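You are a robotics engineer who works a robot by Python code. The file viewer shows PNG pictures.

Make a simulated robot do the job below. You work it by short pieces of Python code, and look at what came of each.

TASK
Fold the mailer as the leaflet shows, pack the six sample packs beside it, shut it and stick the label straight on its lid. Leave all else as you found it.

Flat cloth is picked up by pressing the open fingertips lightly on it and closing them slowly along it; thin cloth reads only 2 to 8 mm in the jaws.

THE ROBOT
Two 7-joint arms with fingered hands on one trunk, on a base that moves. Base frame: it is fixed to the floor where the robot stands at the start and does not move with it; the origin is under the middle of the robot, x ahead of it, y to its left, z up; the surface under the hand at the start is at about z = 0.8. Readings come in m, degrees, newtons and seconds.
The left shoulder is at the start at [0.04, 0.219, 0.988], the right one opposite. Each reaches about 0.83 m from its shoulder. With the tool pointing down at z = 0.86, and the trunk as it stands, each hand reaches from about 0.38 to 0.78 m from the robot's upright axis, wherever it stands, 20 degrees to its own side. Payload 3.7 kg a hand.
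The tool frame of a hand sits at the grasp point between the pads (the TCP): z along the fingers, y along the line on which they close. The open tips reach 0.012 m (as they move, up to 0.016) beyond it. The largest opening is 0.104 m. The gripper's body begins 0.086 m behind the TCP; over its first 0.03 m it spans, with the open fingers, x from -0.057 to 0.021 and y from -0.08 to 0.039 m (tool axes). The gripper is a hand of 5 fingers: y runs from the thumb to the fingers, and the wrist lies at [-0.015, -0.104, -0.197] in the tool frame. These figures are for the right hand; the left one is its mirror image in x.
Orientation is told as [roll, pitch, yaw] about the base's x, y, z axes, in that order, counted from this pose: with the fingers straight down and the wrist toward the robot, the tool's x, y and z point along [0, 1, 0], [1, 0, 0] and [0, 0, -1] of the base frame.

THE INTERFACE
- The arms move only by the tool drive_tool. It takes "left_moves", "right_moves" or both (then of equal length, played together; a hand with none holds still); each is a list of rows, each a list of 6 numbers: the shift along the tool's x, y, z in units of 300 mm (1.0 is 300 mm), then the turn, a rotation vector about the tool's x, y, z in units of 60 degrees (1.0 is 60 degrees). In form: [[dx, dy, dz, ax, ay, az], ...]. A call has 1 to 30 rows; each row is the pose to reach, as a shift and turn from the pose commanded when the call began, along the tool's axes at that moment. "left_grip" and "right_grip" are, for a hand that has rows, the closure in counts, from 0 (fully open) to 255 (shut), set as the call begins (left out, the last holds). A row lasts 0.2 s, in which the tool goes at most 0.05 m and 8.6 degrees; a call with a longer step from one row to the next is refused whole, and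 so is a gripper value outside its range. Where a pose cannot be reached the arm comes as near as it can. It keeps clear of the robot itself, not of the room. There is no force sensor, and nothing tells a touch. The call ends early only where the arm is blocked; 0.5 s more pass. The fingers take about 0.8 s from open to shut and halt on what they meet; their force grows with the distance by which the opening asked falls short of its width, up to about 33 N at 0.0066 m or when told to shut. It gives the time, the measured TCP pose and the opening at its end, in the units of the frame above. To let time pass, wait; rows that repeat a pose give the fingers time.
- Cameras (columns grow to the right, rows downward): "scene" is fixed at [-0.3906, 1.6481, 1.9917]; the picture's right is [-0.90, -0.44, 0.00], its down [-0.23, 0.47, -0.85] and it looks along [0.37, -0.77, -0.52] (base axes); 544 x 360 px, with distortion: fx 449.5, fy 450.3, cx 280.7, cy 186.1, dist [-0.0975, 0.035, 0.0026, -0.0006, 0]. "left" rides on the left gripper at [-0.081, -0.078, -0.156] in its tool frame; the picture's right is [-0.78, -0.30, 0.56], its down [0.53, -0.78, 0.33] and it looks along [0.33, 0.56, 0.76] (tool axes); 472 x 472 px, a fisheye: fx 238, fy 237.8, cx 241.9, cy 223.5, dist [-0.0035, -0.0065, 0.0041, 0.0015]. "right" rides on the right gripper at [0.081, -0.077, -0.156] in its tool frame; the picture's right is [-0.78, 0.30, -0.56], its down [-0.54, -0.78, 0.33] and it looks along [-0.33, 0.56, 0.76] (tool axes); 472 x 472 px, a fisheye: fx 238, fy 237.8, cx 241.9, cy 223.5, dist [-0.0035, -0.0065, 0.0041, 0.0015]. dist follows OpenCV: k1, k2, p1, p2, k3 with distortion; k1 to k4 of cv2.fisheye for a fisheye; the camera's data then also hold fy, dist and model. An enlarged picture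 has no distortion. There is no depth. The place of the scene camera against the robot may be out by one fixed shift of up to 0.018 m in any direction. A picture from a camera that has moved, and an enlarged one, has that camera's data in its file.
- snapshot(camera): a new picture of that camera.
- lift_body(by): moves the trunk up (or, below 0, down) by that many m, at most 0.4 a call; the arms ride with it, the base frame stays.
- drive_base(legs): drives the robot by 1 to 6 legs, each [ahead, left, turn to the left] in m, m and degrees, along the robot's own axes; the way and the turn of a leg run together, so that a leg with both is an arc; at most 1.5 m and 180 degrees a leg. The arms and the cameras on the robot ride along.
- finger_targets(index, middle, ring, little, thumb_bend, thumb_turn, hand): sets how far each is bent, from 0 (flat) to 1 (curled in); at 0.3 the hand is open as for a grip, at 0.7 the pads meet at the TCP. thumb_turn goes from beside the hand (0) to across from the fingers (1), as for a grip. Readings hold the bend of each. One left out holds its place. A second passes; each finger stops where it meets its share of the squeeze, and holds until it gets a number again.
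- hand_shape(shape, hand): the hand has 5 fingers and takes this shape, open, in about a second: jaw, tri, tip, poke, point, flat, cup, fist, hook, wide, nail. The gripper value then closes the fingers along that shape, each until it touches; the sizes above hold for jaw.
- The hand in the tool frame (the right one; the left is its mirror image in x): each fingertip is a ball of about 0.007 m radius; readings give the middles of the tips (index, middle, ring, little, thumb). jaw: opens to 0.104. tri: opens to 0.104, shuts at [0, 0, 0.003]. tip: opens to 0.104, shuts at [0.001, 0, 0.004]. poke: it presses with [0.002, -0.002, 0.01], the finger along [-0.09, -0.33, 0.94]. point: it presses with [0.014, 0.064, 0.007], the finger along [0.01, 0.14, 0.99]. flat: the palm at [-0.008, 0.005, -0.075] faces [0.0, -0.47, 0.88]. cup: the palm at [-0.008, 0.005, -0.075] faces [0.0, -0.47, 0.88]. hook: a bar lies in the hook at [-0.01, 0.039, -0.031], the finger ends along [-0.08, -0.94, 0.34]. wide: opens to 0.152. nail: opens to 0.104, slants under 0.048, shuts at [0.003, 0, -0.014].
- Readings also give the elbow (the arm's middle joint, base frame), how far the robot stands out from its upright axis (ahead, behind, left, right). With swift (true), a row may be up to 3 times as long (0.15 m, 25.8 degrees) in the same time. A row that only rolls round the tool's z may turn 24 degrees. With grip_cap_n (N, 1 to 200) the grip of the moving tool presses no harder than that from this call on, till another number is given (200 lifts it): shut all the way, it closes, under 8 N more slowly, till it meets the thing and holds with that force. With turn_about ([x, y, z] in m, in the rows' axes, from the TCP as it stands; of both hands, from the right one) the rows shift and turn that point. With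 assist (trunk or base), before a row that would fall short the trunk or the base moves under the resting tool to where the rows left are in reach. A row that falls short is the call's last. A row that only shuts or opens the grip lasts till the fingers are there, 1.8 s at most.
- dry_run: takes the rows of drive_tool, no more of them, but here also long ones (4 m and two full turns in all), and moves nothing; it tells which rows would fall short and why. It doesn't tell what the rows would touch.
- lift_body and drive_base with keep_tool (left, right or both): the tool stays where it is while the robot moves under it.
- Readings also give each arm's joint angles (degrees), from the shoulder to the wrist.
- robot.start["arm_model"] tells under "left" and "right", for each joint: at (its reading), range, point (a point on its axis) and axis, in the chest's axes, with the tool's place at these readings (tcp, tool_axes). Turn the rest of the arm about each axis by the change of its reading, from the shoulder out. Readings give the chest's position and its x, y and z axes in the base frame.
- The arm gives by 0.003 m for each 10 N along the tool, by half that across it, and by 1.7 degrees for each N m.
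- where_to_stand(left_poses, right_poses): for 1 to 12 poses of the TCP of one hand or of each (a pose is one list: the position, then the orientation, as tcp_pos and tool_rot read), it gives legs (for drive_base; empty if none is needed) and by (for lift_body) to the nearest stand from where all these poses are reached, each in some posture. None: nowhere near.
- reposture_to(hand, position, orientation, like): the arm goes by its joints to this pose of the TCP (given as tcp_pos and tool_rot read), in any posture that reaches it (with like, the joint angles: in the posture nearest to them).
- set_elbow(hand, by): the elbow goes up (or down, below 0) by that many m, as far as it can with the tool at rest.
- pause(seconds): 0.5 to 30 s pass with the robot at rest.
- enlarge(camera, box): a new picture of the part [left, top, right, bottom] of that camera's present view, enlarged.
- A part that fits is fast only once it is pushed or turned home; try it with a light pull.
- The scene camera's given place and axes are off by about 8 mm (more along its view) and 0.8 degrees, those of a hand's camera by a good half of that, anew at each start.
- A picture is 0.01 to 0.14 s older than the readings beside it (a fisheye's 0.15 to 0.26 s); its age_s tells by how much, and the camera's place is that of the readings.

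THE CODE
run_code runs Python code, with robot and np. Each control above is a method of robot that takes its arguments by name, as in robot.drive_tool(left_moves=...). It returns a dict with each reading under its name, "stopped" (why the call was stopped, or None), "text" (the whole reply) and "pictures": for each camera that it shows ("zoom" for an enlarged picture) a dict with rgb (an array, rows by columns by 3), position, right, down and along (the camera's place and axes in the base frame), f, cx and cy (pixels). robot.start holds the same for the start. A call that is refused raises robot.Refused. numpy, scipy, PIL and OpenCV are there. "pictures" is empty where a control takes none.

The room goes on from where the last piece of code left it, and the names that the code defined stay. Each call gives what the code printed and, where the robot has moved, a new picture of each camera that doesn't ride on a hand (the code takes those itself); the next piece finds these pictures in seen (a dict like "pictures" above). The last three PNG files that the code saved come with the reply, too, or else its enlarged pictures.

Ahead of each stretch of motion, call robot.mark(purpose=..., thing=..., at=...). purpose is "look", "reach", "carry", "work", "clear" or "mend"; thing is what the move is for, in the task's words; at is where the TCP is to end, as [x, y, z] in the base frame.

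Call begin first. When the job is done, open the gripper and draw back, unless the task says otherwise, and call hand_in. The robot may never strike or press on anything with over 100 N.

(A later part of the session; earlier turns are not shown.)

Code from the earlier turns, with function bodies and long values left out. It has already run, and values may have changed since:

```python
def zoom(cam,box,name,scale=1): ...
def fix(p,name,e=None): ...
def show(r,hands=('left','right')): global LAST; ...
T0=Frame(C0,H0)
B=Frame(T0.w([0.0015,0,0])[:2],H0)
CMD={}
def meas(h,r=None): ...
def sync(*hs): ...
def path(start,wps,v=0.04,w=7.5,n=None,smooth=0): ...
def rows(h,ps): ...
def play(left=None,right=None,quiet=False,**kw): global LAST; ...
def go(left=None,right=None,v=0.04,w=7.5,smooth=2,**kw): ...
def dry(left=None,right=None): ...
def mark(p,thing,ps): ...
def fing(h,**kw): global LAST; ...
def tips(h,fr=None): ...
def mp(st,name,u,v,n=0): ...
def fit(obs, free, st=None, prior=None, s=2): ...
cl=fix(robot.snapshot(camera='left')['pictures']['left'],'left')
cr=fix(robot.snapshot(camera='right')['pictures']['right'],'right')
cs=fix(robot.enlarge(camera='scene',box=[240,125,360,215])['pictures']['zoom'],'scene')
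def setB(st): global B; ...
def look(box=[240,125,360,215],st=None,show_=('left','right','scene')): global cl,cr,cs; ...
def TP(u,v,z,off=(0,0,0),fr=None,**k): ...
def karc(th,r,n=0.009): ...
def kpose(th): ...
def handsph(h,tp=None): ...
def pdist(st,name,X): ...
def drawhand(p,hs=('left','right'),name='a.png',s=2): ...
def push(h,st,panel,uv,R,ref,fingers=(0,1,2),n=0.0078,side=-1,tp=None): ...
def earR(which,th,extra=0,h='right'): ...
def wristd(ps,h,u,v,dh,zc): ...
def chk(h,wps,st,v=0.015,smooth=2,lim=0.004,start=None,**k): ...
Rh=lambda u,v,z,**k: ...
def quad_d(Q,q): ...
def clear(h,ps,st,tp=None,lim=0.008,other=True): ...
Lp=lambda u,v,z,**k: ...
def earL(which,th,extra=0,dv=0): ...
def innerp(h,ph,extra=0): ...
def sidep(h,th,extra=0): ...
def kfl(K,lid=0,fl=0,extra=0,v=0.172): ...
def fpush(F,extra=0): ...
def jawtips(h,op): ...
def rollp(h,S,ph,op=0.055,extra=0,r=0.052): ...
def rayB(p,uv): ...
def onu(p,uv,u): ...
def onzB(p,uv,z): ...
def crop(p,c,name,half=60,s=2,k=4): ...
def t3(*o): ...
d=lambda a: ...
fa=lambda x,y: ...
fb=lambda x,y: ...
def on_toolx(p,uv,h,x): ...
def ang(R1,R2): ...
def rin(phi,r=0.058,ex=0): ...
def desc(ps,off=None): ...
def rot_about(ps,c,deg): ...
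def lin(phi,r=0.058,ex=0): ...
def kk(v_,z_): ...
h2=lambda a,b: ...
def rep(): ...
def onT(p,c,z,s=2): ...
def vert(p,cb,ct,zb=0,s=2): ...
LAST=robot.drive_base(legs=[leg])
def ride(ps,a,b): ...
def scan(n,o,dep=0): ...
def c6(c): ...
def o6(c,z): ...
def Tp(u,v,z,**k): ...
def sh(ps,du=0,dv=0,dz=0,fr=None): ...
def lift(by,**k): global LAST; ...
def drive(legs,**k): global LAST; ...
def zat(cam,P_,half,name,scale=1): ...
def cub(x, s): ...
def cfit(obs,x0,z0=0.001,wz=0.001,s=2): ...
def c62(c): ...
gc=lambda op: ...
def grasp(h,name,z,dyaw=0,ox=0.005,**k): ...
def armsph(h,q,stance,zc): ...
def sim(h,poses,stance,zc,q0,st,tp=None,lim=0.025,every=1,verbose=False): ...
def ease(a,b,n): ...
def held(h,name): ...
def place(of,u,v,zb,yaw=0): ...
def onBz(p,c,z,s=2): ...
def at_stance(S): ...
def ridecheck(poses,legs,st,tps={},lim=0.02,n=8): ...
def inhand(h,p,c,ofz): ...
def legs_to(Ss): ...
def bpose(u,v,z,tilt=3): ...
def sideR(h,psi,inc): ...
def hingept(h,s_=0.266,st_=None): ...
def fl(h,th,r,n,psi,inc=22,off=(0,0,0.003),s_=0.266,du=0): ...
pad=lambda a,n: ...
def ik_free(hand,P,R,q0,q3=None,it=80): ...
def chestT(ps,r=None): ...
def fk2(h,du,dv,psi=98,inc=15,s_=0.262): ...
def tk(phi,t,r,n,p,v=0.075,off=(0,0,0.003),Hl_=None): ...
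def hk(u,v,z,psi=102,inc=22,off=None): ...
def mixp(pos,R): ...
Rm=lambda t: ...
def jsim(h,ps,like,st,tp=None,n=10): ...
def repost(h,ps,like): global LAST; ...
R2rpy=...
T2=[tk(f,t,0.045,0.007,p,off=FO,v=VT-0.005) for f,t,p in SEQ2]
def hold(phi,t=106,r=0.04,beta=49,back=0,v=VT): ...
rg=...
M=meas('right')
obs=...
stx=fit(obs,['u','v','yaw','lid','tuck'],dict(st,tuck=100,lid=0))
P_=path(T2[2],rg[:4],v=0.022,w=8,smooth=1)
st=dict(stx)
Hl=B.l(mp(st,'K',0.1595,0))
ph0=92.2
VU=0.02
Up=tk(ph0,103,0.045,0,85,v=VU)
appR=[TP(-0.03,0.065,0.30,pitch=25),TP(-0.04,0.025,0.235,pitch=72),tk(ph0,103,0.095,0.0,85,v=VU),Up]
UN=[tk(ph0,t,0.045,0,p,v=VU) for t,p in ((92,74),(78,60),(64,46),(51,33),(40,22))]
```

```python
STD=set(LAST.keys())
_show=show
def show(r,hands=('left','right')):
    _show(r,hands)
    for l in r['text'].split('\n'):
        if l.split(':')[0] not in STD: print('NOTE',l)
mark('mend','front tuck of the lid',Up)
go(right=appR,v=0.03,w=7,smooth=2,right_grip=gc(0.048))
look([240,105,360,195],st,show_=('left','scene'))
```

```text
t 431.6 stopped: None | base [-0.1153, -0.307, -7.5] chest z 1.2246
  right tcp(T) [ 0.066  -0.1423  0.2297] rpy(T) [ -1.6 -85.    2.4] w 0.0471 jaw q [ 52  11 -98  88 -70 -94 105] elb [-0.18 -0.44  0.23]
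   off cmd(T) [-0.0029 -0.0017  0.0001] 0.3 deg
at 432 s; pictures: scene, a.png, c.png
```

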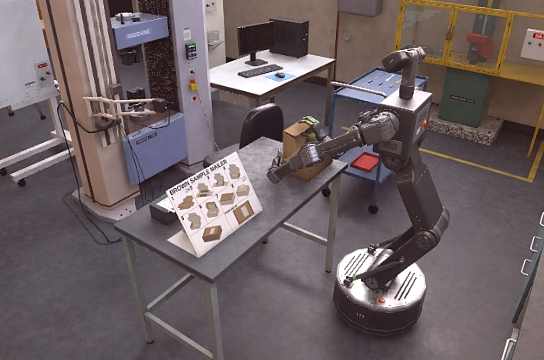

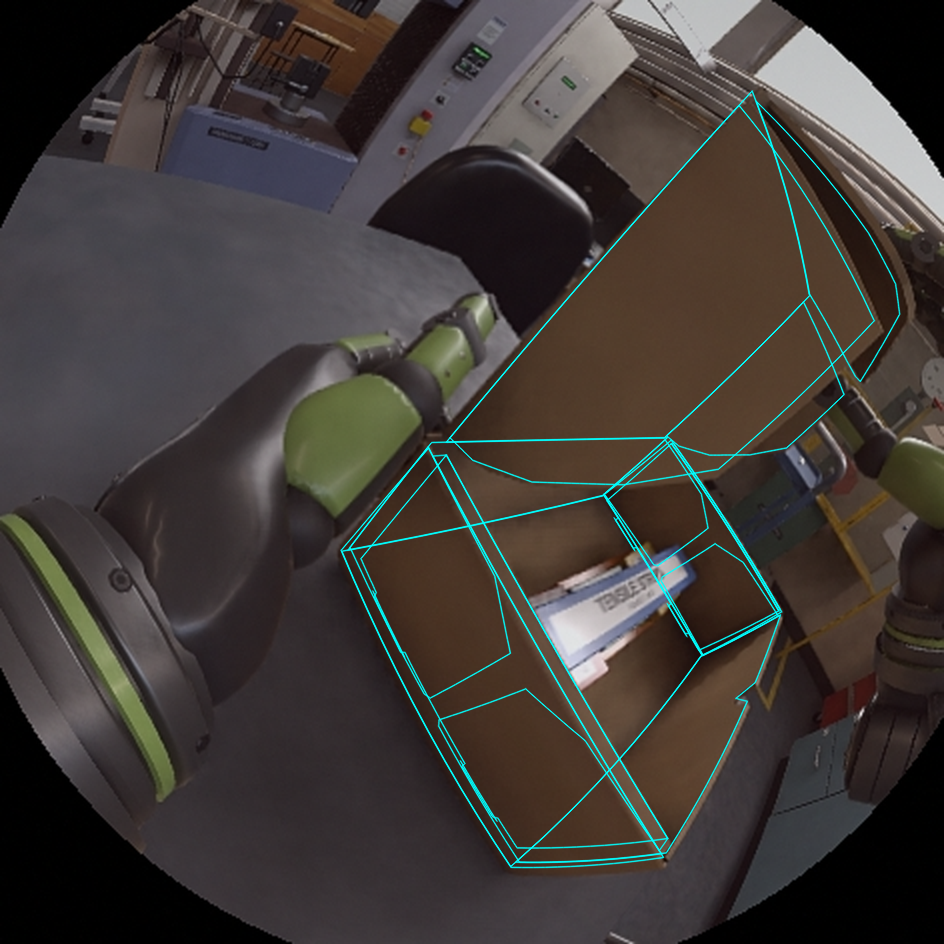

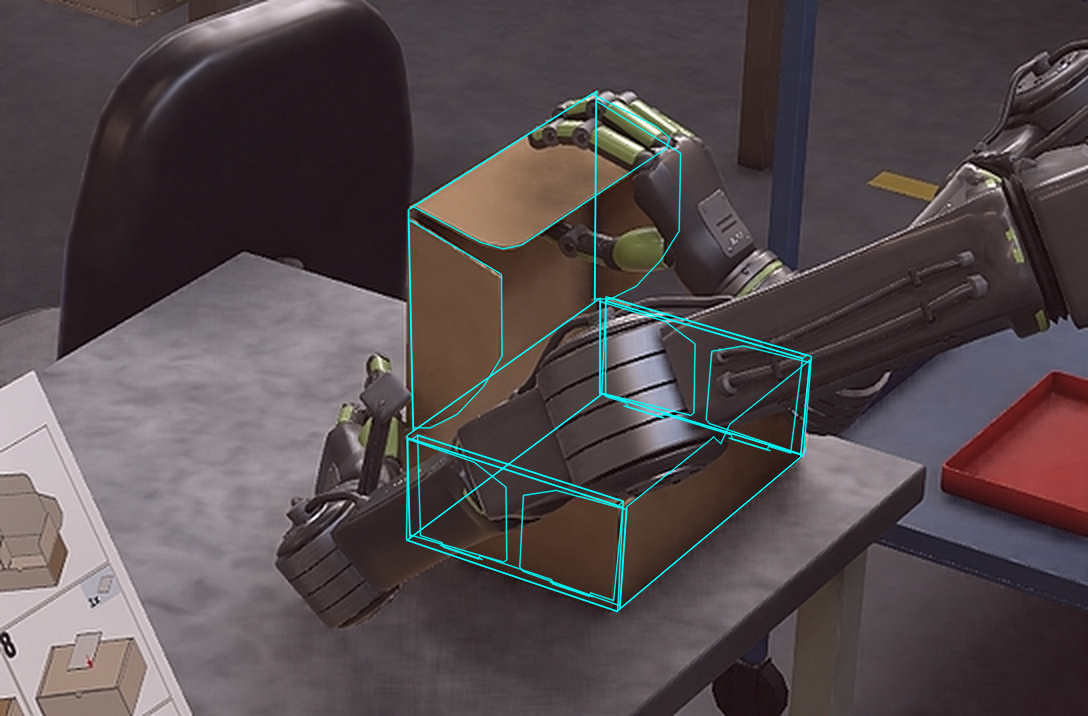

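```python
UN=[sh(p,0,0,-0.002) for p in UN]
play(right=[Up],right_grip=255,grip_cap_n=22,quiet=True)
go(right=UN[:3],v=0.012,w=6,smooth=0)
look([240,105,360,195],dict(st,tuck=64),show_=('left','scene'))
```

```text
t 435.7 stopped: None | base [-0.1153, -0.3071, -7.5] chest z 1.2245
  right tcp(T) [ 0.0723 -0.1429  0.2599] rpy(T) [ -0.2 -46.2   1.6] w 0.0001 jaw q [ 58  13 -77 109 -22 -91  76] elb [-0.16 -0.45  0.26]
   off cmd(T) [-0.0019 -0.0024  0.0007] 0.5 deg
at 436 s; pictures: scene, a.png, c.png
```

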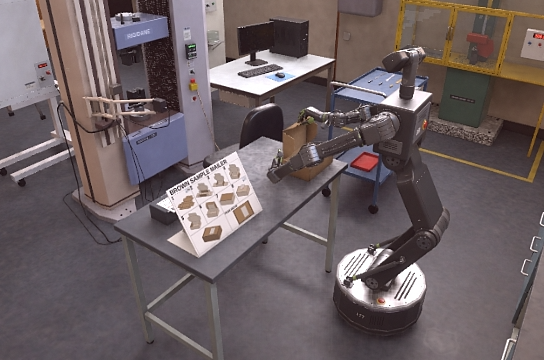

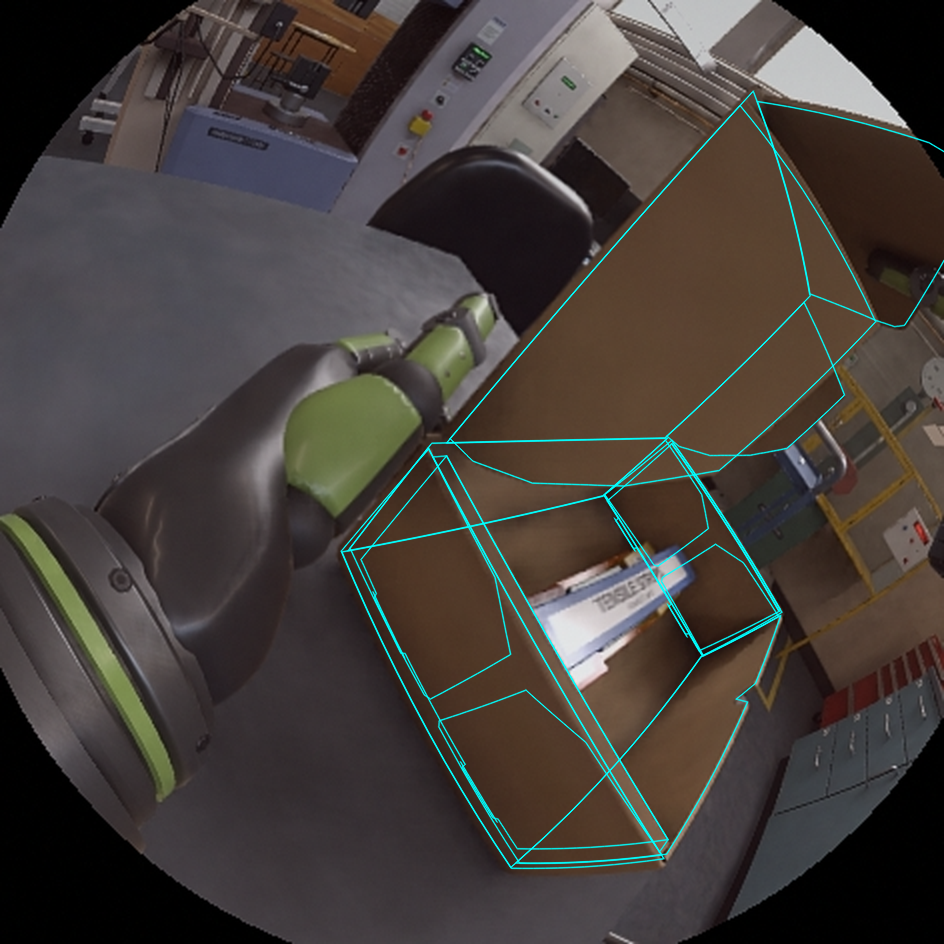

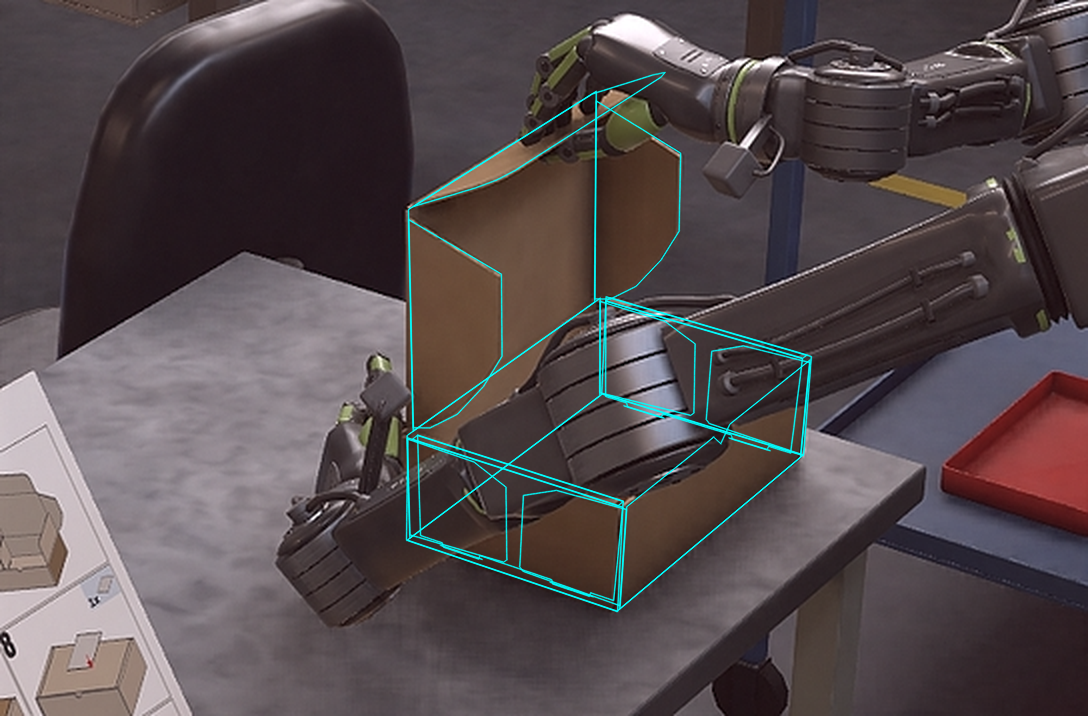

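```python
go(right=UN[3:],v=0.012,w=6,smooth=0,quiet=True)
play(right=[UN[-1]],right_grip=gc(0.075),grip_cap_n=200)
look([240,105,360,195],dict(st,tuck=70),show_=('left','scene'))
```

```text
t 438.4 stopped: None | base [-0.1153, -0.307, -7.5] chest z 1.2241
  right tcp(T) [ 0.0857 -0.141   0.2742] rpy(T) [  0.2 -21.8   1.3] w 0.0744 jaw q [ 64   7 -62 101   8 -97  63] elb [-0.13 -0.42  0.3 ]
   off cmd(T) [-0.0017 -0.0007  0.0001] 0.4 deg
at 438 s; pictures: scene, a.png, c.png
```

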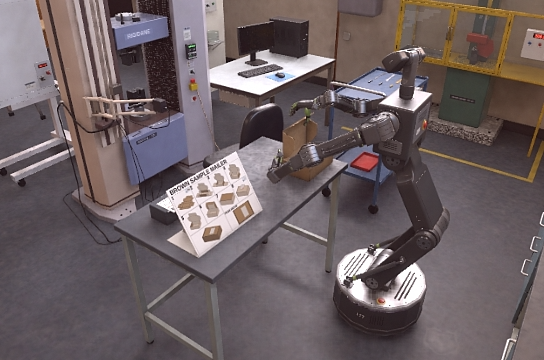

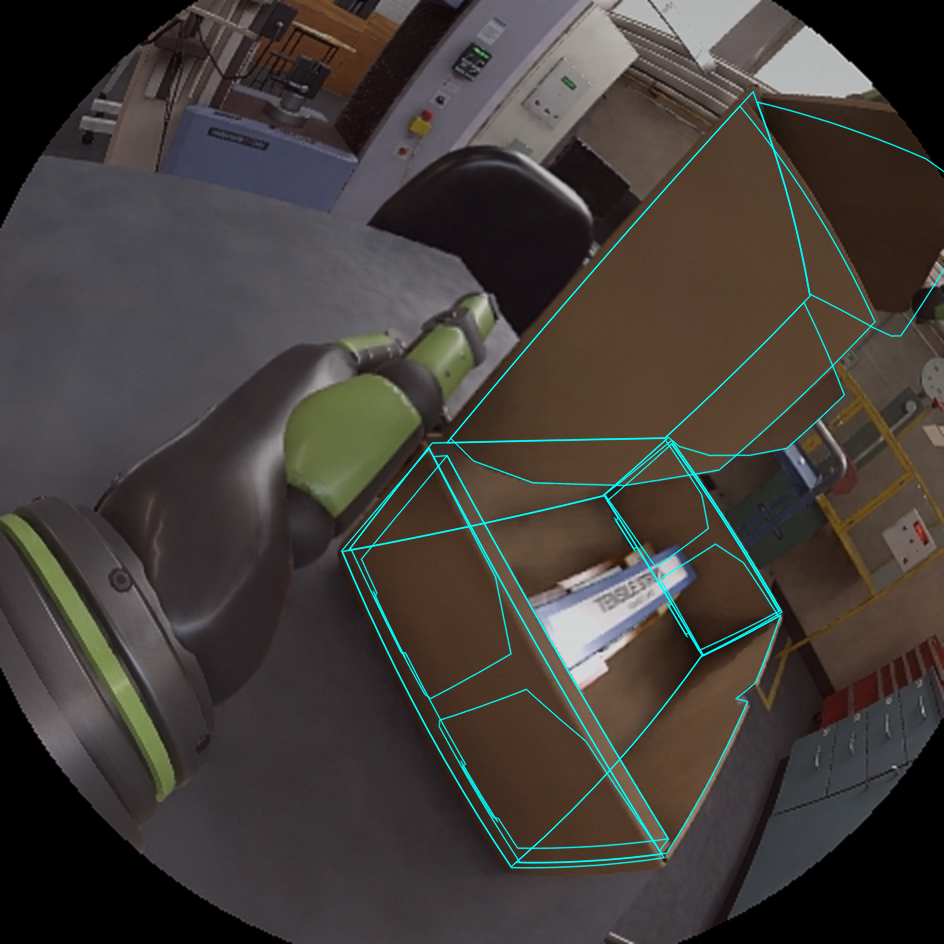

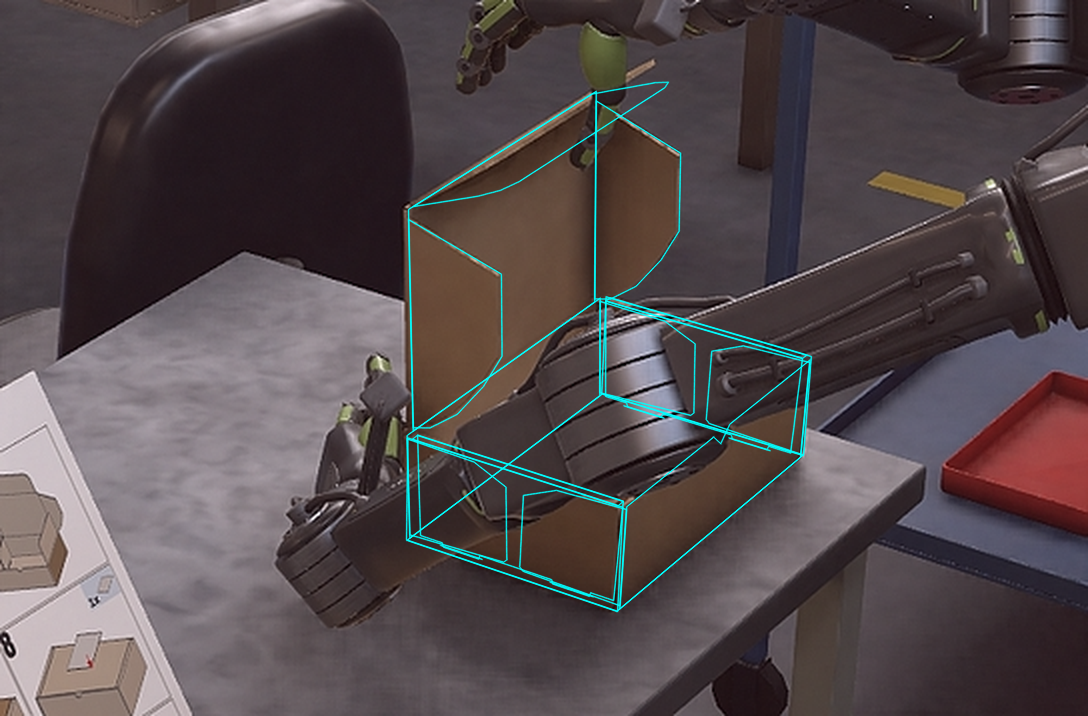

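```python
st['tuck']=57
FOp=np.array([-0.005,0.059,0.004])
def holdF(phi,a,p,b=0.0085,v=0.088):
    f=np.radians(phi); L=0.1595-a
    return TP(Hl[0]-L*np.cos(f)+b*np.sin(f),v,Hl[2]+L*np.sin(f)+b*np.cos(f),off=FOp,pitch=p)
A0=[holdF(92.2,-0.025,10,b=0.022,v=0.06),holdF(92.2,0.02,0,b=0.018)]
A1=[holdF(f,a,p) for f,a,p in ((88,0.02,0),(75,0.022,-4),(62,0.026,-6),(50,0.029,-6),(39,0.031,-5))]
tpO=jawtips('right',0.104)
chk('right',A0,st,tp=tpO,lim=0.006)
for p,f in zip(A1,(88,75,62,50,39)): print(f,clear('right',p,dict(st,lid=92.5-f),tp=tpO,lim=0.012))
P_=path(CMD['right'],A0,v=0.025,w=7,smooth=1)+path(A0[-1],A1,v=0.018,w=6)
dry(right=P_)
```

```text
6 [0.05  0.093 0.221] ['lid~f3 5', 'tuck~f3 5']
88 ['lid~f3 -1', 'tuck~f3 -1']
75 ['lid~f1 1', 'tuck~f3 5']
62 ['lid~f1 1', 'tuck~th 8']
50 ['lid~f1 1']
39 ['lid~f1 1']
every row is in reach
right fingertips at the last pose, as now bent (base frame): [[0.37, -0.258, 0.969], [0.369, -0.275, 0.969], [0.367, -0.291, 0.973], [0.366, -0.306, 0.986], [0.281, -0.251, 0.978]]
at 438 s; pictures: scene
```

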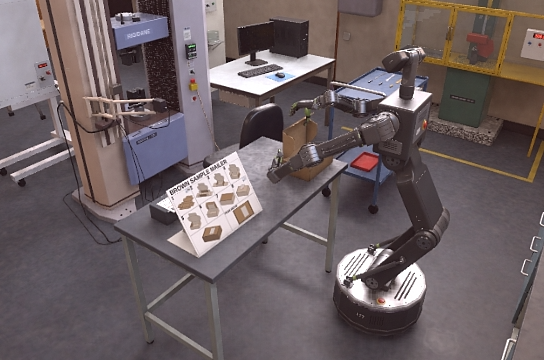

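```python
mark('work','lid of the mailer',A1[-1])
play(right=P_,right_grip=0)
look([240,105,360,195],dict(st,lid=53.5))
print(LAST['right_fingertips'])
```

```text
t 441.3 stopped: None | base [-0.1153, -0.3071, -7.5] chest z 1.2242
  right tcp(T) [-0.0472 -0.07    0.1738] rpy(T) [-0.1  5.   1. ] w 0.0952 jaw q [  72    0  -80   97   40 -103   88] elb [-0.12 -0.37  0.33]
   off cmd(T) [-0.0029 -0.0003 -0.0012] 0.1 deg
[[0.0055, 0.0575, 0.0016], [-0.0105, 0.0579, 0.0039], [-0.0272, 0.0592, -0.0005], [-0.0425, 0.0568, -0.0188], [0.0005, -0.0598, 0.0005]]
at 442 s; pictures: scene, a.png, b.png, c.png
```

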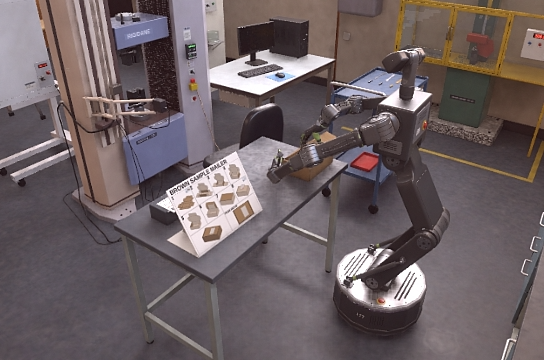

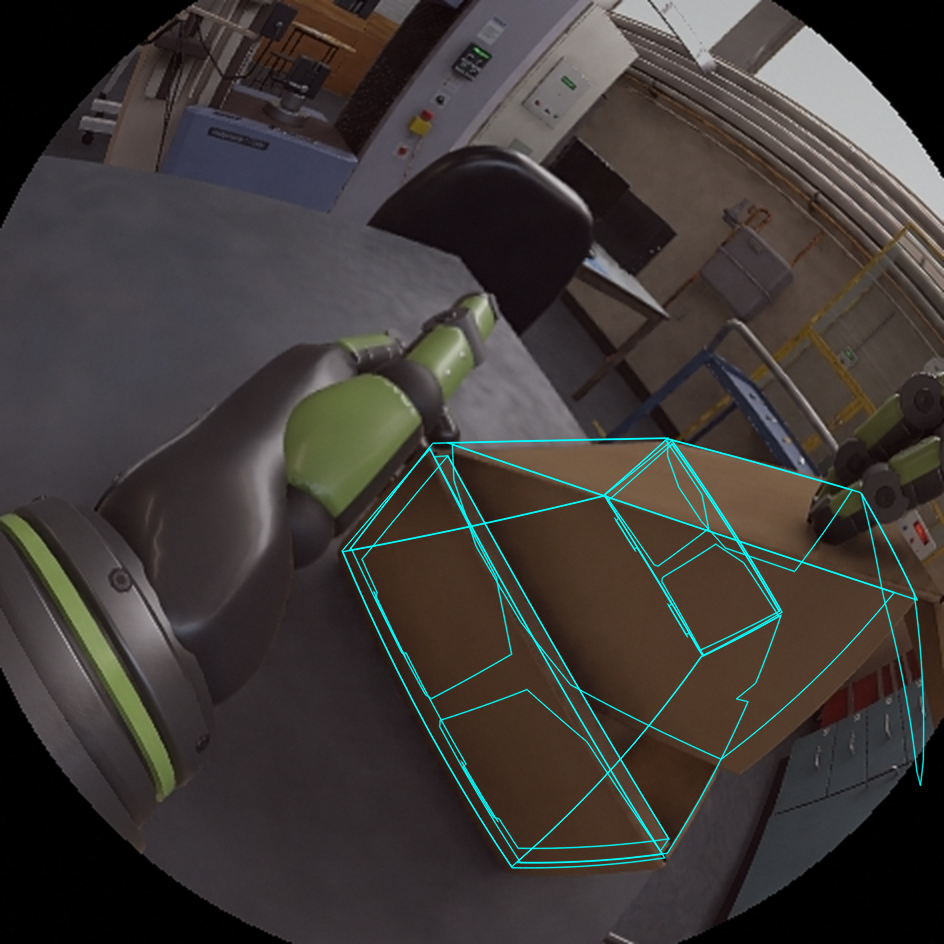

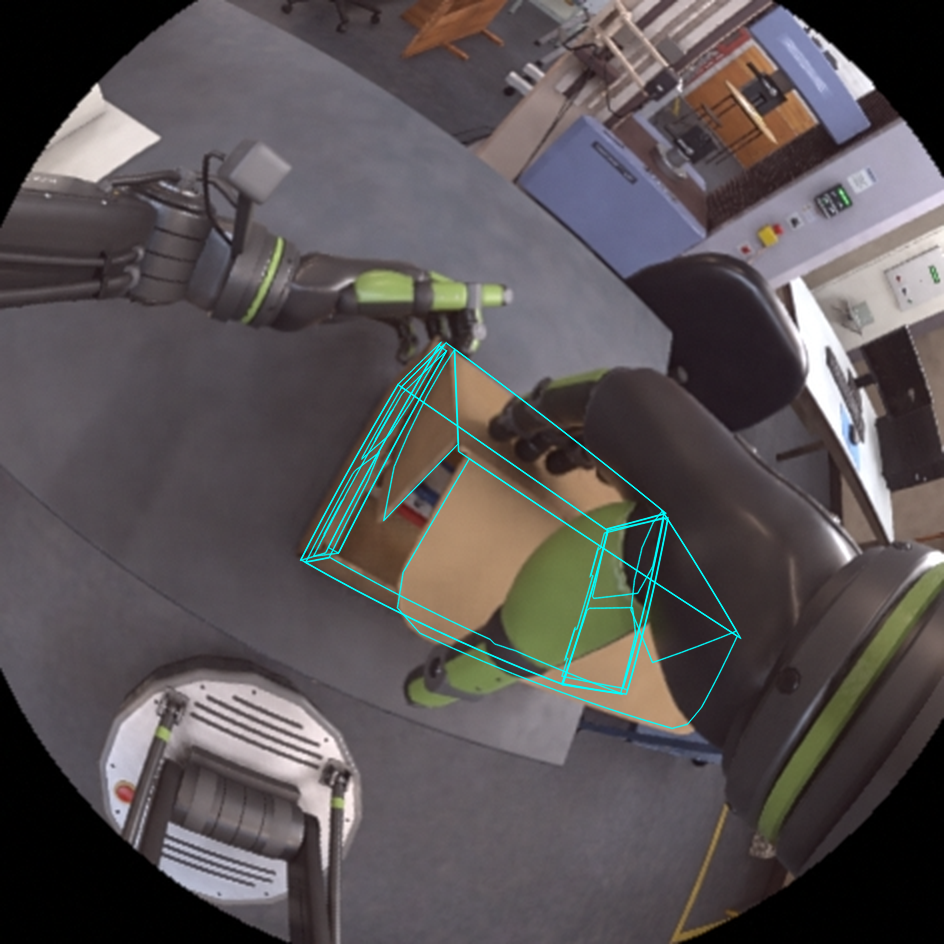

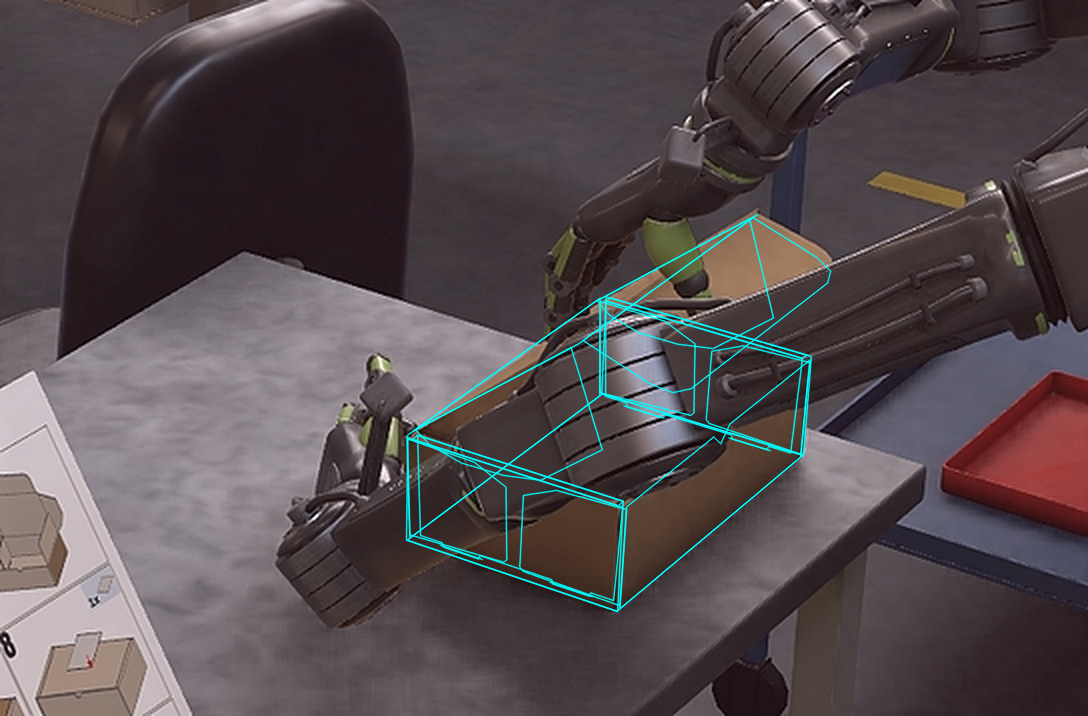

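```python
fing('right',thumb_bend=0.69)
THc=np.array([0,-0.008,0.003])
def holdT(phi,t,r,beta): return tk(phi,t,r,0.0085,beta-phi,v=0.093,off=THc)
B1=[holdT(38,76,0.039,39),holdT(36,92,0.039,45),holdT(33,107,0.04,49),holdT(29,108,0.04,49)]
tpT=jawtips('right',0.104); tpT[4]=THc
for p,(f,t) in zip(B1,((38,76),(36,92),(33,107),(29,108))): print(f,clear('right',p,dict(st,lid=92.5-f,tuck=t),tp=tpT,lim=0.012))
go(right=B1,v=0.01,w=5,smooth=0)
look([240,105,360,195],dict(st,lid=63.5,tuck=108),show_=('left','right'))
print(LAST['right_fingertips'])
```

```text
right bend [0.37, 0.3, 0.3, 0.3, 0.69, 1.0] 
 [[ 0.0071  0.0477  0.0054]
 [-0.0107  0.0575  0.0042]
 [-0.0272  0.0592 -0.0005]
 [-0.0425  0.0568 -0.0188]
 [ 0.0049 -0.0046  0.0005]] None
38 ['lid~f1 -2', 'tuck~th -0', 'flL~f0 12']
36 ['lid~f1 -0', 'tuck~th 0']
33 ['lid~f1 1', 'tuck~th 0']
29 ['lid~f1 1', 'tuck~th 0']
t 444.7 stopped: None | base [-0.1154, -0.307, -7.5] chest z 1.2254
  right tcp(T) [-0.0467 -0.0692  0.1253] rpy(T) [  0.1 -20.3   1.3] w 0.0395 fingers q [  68   -1 -100  103   11 -103  103] elb [-0.13 -0.37  0.3 ]
   off cmd(T) [-0.0064  0.0004  0.0016] 0.4 deg
[[0.0051, 0.0458, 0.006], [-0.0107, 0.0575, 0.0042], [-0.0272, 0.0592, -0.0005], [-0.0425, 0.0568, -0.0188], [0.0034, -0.0073, 0.0006]]
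at 445 s; pictures: scene, a.png, b.png
```

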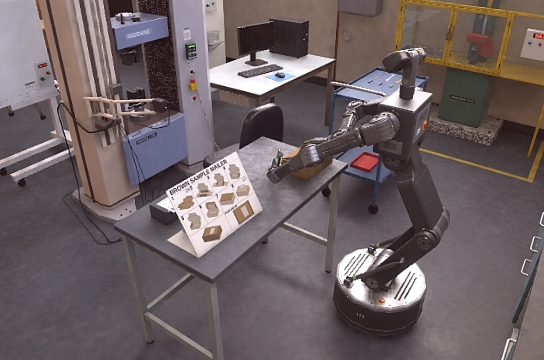

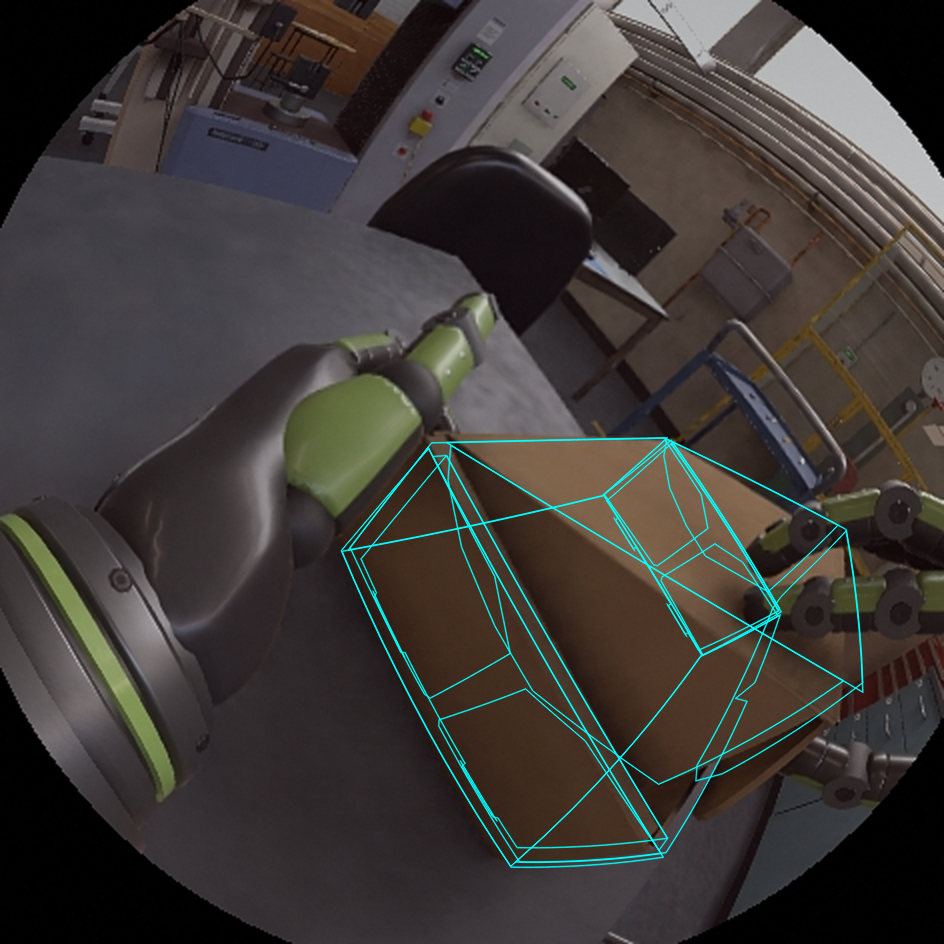

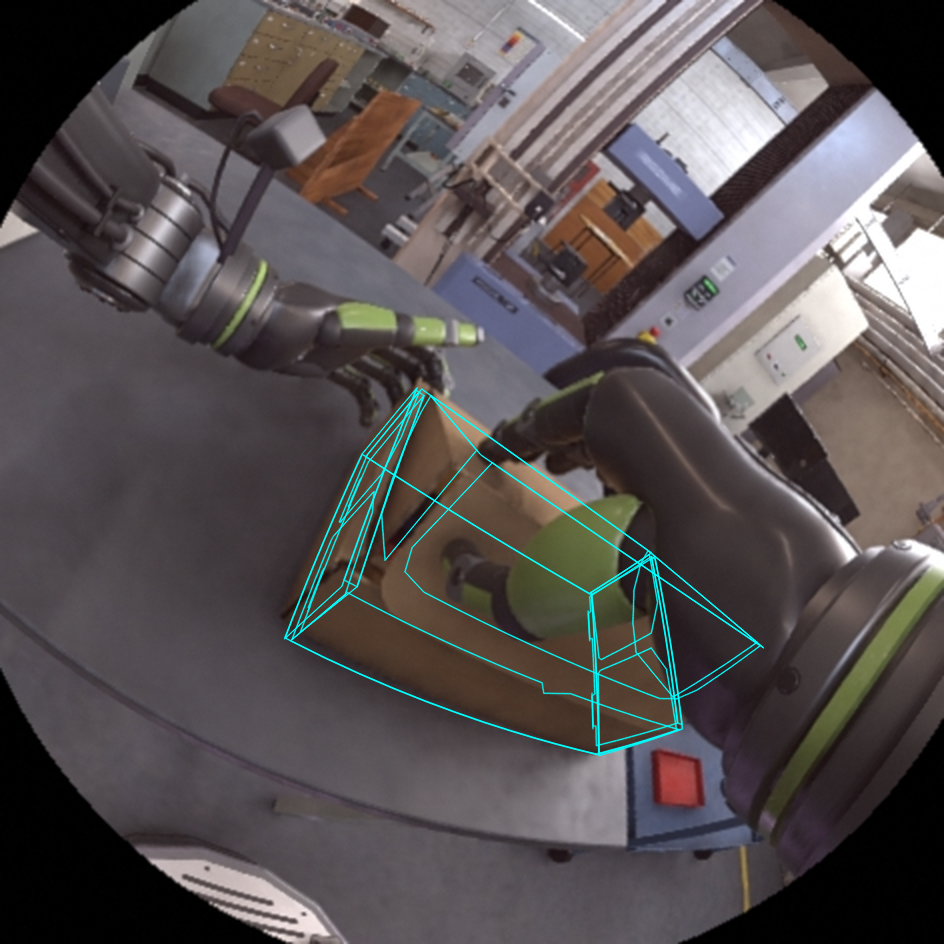

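```python
z1=fix(zoom('left',[305,335,425,455],'z1.png',2),'left'); z2=fix(zoom('right',[135,225,255,345],'z2.png',2),'right'); z3=fix(zoom('scene',[280,145,340,185],'z3.png',2),'scene')
print(((meas('left')[0]-CMD['left'][0])@B.R).round(4),tips('left').round(3)); print(tips('right').round(4))
```

```text
1.07 times; it has an f, cx and cy of its own (472, 472, 3)
3.29 times; it has an f, cx and cy of its own (472, 472, 3)
8.95 times; it has an f, cx and cy of its own (358, 544, 3)
[0.0012 0.0023 0.001 ] [[0.094 0.107 0.069]
 [0.098 0.106 0.049]
 [0.095 0.118 0.033]
 [0.09  0.138 0.02 ]
 [0.113 0.116 0.116]]
[[-0.025   0.0988  0.1356]
 [-0.0145  0.083   0.1413]
 [-0.0145  0.0665  0.1463]
 [-0.023   0.0512  0.1626]
 [-0.0766  0.0969  0.1222]]
at 445 s; pictures: z1.png, z2.png, z3.png
```

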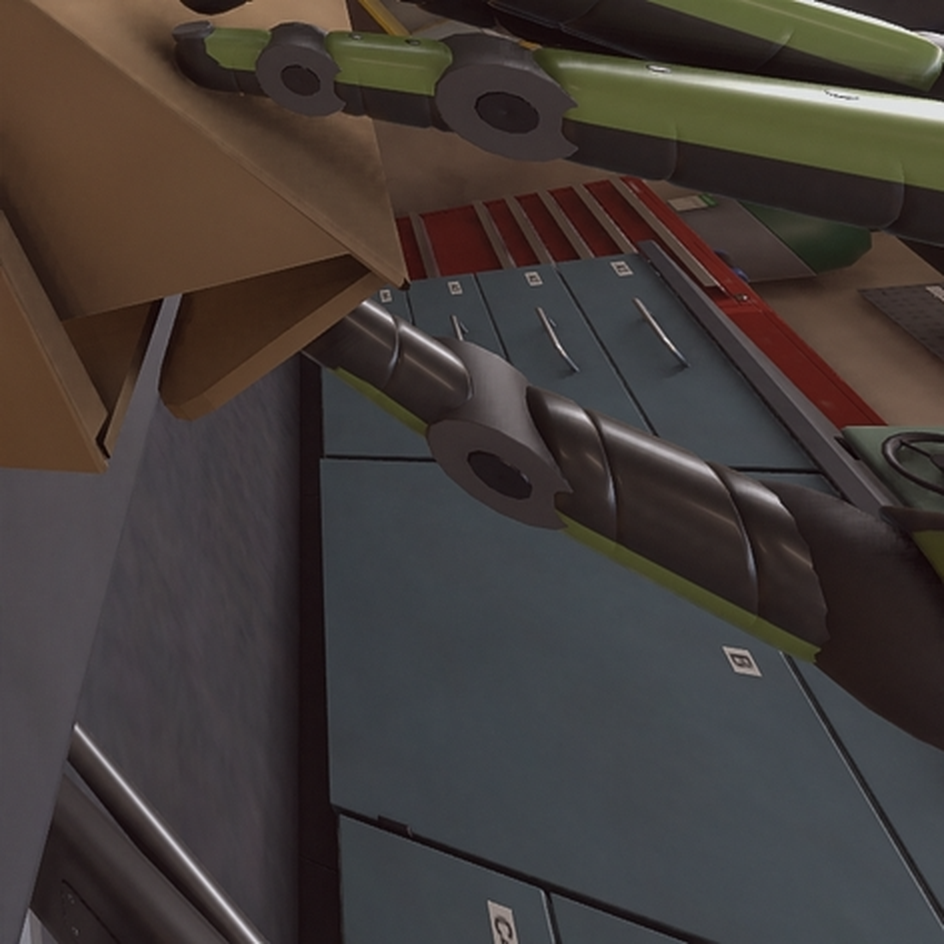

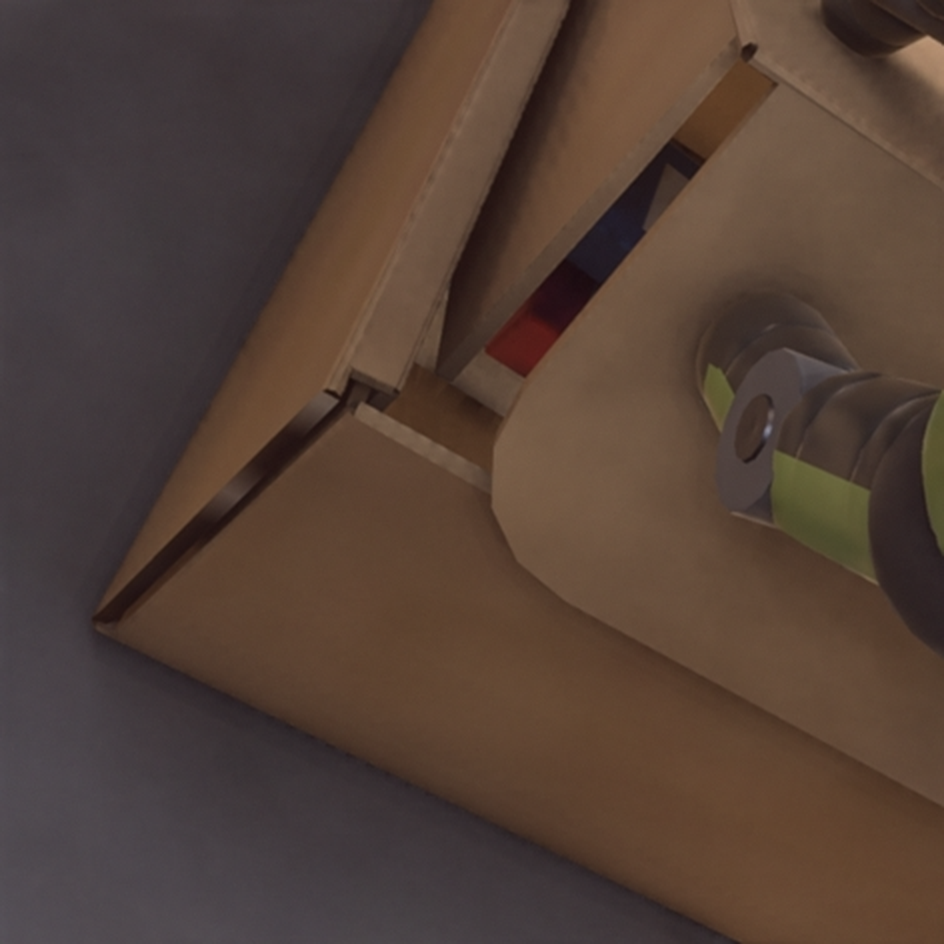

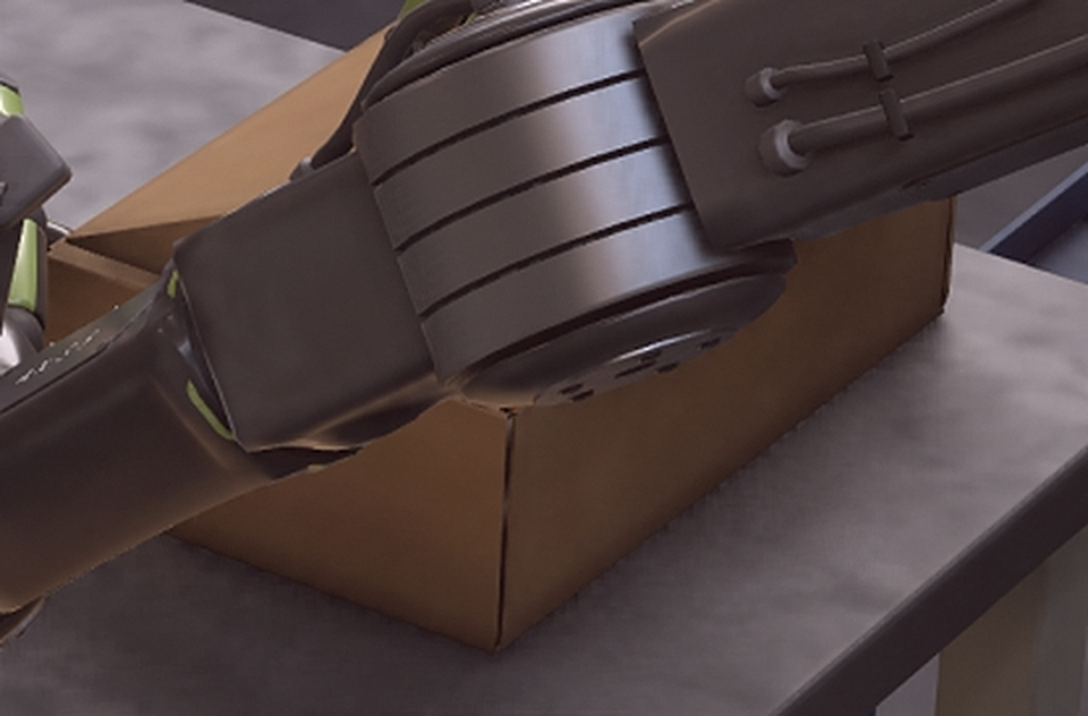

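```python
import inspect
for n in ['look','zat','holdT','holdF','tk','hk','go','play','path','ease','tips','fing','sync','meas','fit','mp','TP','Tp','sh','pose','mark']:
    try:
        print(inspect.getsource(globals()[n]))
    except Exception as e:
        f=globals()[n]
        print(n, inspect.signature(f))
print(st)
print(THc, FOp)
look([240,105,360,195],st,False)
```

```text
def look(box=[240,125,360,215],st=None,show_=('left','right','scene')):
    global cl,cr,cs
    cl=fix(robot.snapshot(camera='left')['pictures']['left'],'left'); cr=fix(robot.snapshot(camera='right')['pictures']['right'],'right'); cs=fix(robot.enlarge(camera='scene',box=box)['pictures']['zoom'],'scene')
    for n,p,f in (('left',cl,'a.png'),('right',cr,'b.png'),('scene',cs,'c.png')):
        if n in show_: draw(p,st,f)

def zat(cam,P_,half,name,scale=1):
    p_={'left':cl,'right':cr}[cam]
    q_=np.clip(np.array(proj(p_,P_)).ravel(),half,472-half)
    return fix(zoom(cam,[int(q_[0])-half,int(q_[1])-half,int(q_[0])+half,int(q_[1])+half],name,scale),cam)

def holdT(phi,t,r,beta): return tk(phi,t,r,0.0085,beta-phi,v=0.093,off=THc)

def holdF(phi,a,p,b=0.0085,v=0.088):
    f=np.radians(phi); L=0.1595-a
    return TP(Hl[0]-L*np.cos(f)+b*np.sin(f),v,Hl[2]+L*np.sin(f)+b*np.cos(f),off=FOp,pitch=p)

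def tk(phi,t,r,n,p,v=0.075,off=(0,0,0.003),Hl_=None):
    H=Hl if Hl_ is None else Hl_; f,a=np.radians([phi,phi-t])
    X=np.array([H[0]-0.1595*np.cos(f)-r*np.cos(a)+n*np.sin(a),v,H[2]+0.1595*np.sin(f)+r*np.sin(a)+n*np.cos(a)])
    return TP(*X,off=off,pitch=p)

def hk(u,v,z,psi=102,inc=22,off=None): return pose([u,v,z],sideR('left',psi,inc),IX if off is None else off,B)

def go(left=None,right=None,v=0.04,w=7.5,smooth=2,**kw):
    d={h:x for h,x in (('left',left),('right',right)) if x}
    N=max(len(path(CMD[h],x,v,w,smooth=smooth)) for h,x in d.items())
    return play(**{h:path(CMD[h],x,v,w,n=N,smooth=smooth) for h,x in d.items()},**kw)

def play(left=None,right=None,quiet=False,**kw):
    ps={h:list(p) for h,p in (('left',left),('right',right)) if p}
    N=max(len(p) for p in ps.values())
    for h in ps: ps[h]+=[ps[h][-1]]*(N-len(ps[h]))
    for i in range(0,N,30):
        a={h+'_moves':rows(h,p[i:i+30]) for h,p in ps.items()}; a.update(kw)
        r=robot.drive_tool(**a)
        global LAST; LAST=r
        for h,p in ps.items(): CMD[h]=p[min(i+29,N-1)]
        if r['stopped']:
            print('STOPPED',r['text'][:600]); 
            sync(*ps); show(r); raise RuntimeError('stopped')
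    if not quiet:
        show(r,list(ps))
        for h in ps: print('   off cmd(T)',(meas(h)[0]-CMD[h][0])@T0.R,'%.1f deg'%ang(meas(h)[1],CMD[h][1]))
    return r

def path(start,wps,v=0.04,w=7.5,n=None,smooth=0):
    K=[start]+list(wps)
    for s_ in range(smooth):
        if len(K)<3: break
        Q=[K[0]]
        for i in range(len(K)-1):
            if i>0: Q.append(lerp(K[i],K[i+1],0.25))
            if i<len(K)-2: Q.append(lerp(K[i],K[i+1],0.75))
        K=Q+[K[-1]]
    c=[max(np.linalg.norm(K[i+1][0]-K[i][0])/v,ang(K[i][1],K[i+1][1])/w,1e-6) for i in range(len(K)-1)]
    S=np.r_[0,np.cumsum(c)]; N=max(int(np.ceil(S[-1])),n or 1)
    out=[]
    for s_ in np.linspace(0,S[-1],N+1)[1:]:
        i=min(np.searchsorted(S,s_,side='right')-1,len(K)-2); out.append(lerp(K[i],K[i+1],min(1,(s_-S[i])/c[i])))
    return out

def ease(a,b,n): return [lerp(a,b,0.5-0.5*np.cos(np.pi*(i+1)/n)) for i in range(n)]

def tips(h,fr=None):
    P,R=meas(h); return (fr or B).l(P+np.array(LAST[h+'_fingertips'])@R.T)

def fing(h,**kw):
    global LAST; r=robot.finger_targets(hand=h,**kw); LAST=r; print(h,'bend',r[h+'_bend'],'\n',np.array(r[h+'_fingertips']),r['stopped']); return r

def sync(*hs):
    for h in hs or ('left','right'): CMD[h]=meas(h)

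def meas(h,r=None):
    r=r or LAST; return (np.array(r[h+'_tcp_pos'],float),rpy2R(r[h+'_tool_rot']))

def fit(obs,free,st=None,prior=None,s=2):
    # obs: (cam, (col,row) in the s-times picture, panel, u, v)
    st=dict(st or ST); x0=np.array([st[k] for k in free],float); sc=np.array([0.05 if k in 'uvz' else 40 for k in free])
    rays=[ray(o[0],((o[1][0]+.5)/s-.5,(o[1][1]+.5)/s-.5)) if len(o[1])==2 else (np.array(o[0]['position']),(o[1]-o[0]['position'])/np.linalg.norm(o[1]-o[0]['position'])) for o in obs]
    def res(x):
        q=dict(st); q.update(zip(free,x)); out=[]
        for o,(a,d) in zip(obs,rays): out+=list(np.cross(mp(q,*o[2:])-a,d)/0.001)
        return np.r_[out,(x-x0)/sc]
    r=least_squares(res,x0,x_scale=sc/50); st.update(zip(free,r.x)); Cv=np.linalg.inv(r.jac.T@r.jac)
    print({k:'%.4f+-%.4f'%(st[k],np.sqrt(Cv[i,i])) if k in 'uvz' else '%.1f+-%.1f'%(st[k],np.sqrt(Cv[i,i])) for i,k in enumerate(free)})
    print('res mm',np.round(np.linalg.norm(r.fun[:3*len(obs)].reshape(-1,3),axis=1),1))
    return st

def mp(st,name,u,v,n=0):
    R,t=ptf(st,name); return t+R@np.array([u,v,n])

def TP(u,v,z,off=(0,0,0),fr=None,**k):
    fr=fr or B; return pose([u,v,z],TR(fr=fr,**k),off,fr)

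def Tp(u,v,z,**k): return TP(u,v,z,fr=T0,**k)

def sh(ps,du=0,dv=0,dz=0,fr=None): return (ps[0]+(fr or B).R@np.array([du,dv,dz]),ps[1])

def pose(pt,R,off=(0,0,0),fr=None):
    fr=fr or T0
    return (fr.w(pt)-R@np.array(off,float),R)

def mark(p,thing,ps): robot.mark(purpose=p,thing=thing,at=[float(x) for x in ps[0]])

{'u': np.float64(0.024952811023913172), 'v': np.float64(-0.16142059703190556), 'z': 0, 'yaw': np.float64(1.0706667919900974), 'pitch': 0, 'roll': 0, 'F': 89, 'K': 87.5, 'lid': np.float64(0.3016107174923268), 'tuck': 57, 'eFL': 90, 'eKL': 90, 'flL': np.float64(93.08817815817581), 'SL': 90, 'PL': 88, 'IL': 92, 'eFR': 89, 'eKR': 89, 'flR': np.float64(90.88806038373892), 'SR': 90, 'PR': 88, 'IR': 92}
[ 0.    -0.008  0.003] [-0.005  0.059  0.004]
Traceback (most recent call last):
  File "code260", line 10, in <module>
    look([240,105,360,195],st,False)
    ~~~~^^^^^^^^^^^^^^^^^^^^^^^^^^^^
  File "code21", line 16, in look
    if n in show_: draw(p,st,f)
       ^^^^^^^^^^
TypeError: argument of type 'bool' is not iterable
at 445 s; pictures: 1036_zoom.png
```

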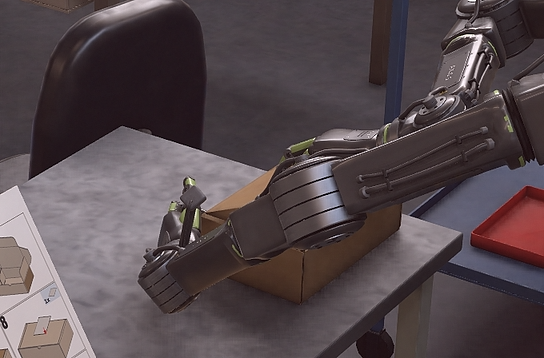

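```python
look([240,105,360,195],None,('left','right'))
print(tips('right')); print(tips('left'))
print(LAST['right_bend'], LAST['left_bend'])
```

```text
[[-0.025   0.0988  0.1356]
 [-0.0145  0.083   0.1413]
 [-0.0145  0.0665  0.1463]
 [-0.023   0.0512  0.1626]
 [-0.0766  0.0969  0.1222]]
[[0.094  0.1075 0.0685]
 [0.0976 0.1062 0.049 ]
 [0.0949 0.1182 0.0328]
 [0.0904 0.1382 0.0198]
 [0.1133 0.1162 0.116 ]]
[0.38, 0.3, 0.3, 0.3, 0.67, 1.0] [0.59, 0.53, 0.57, 0.67, 0.75, 0.13]
at 445 s; pictures: a.png, b.png
```

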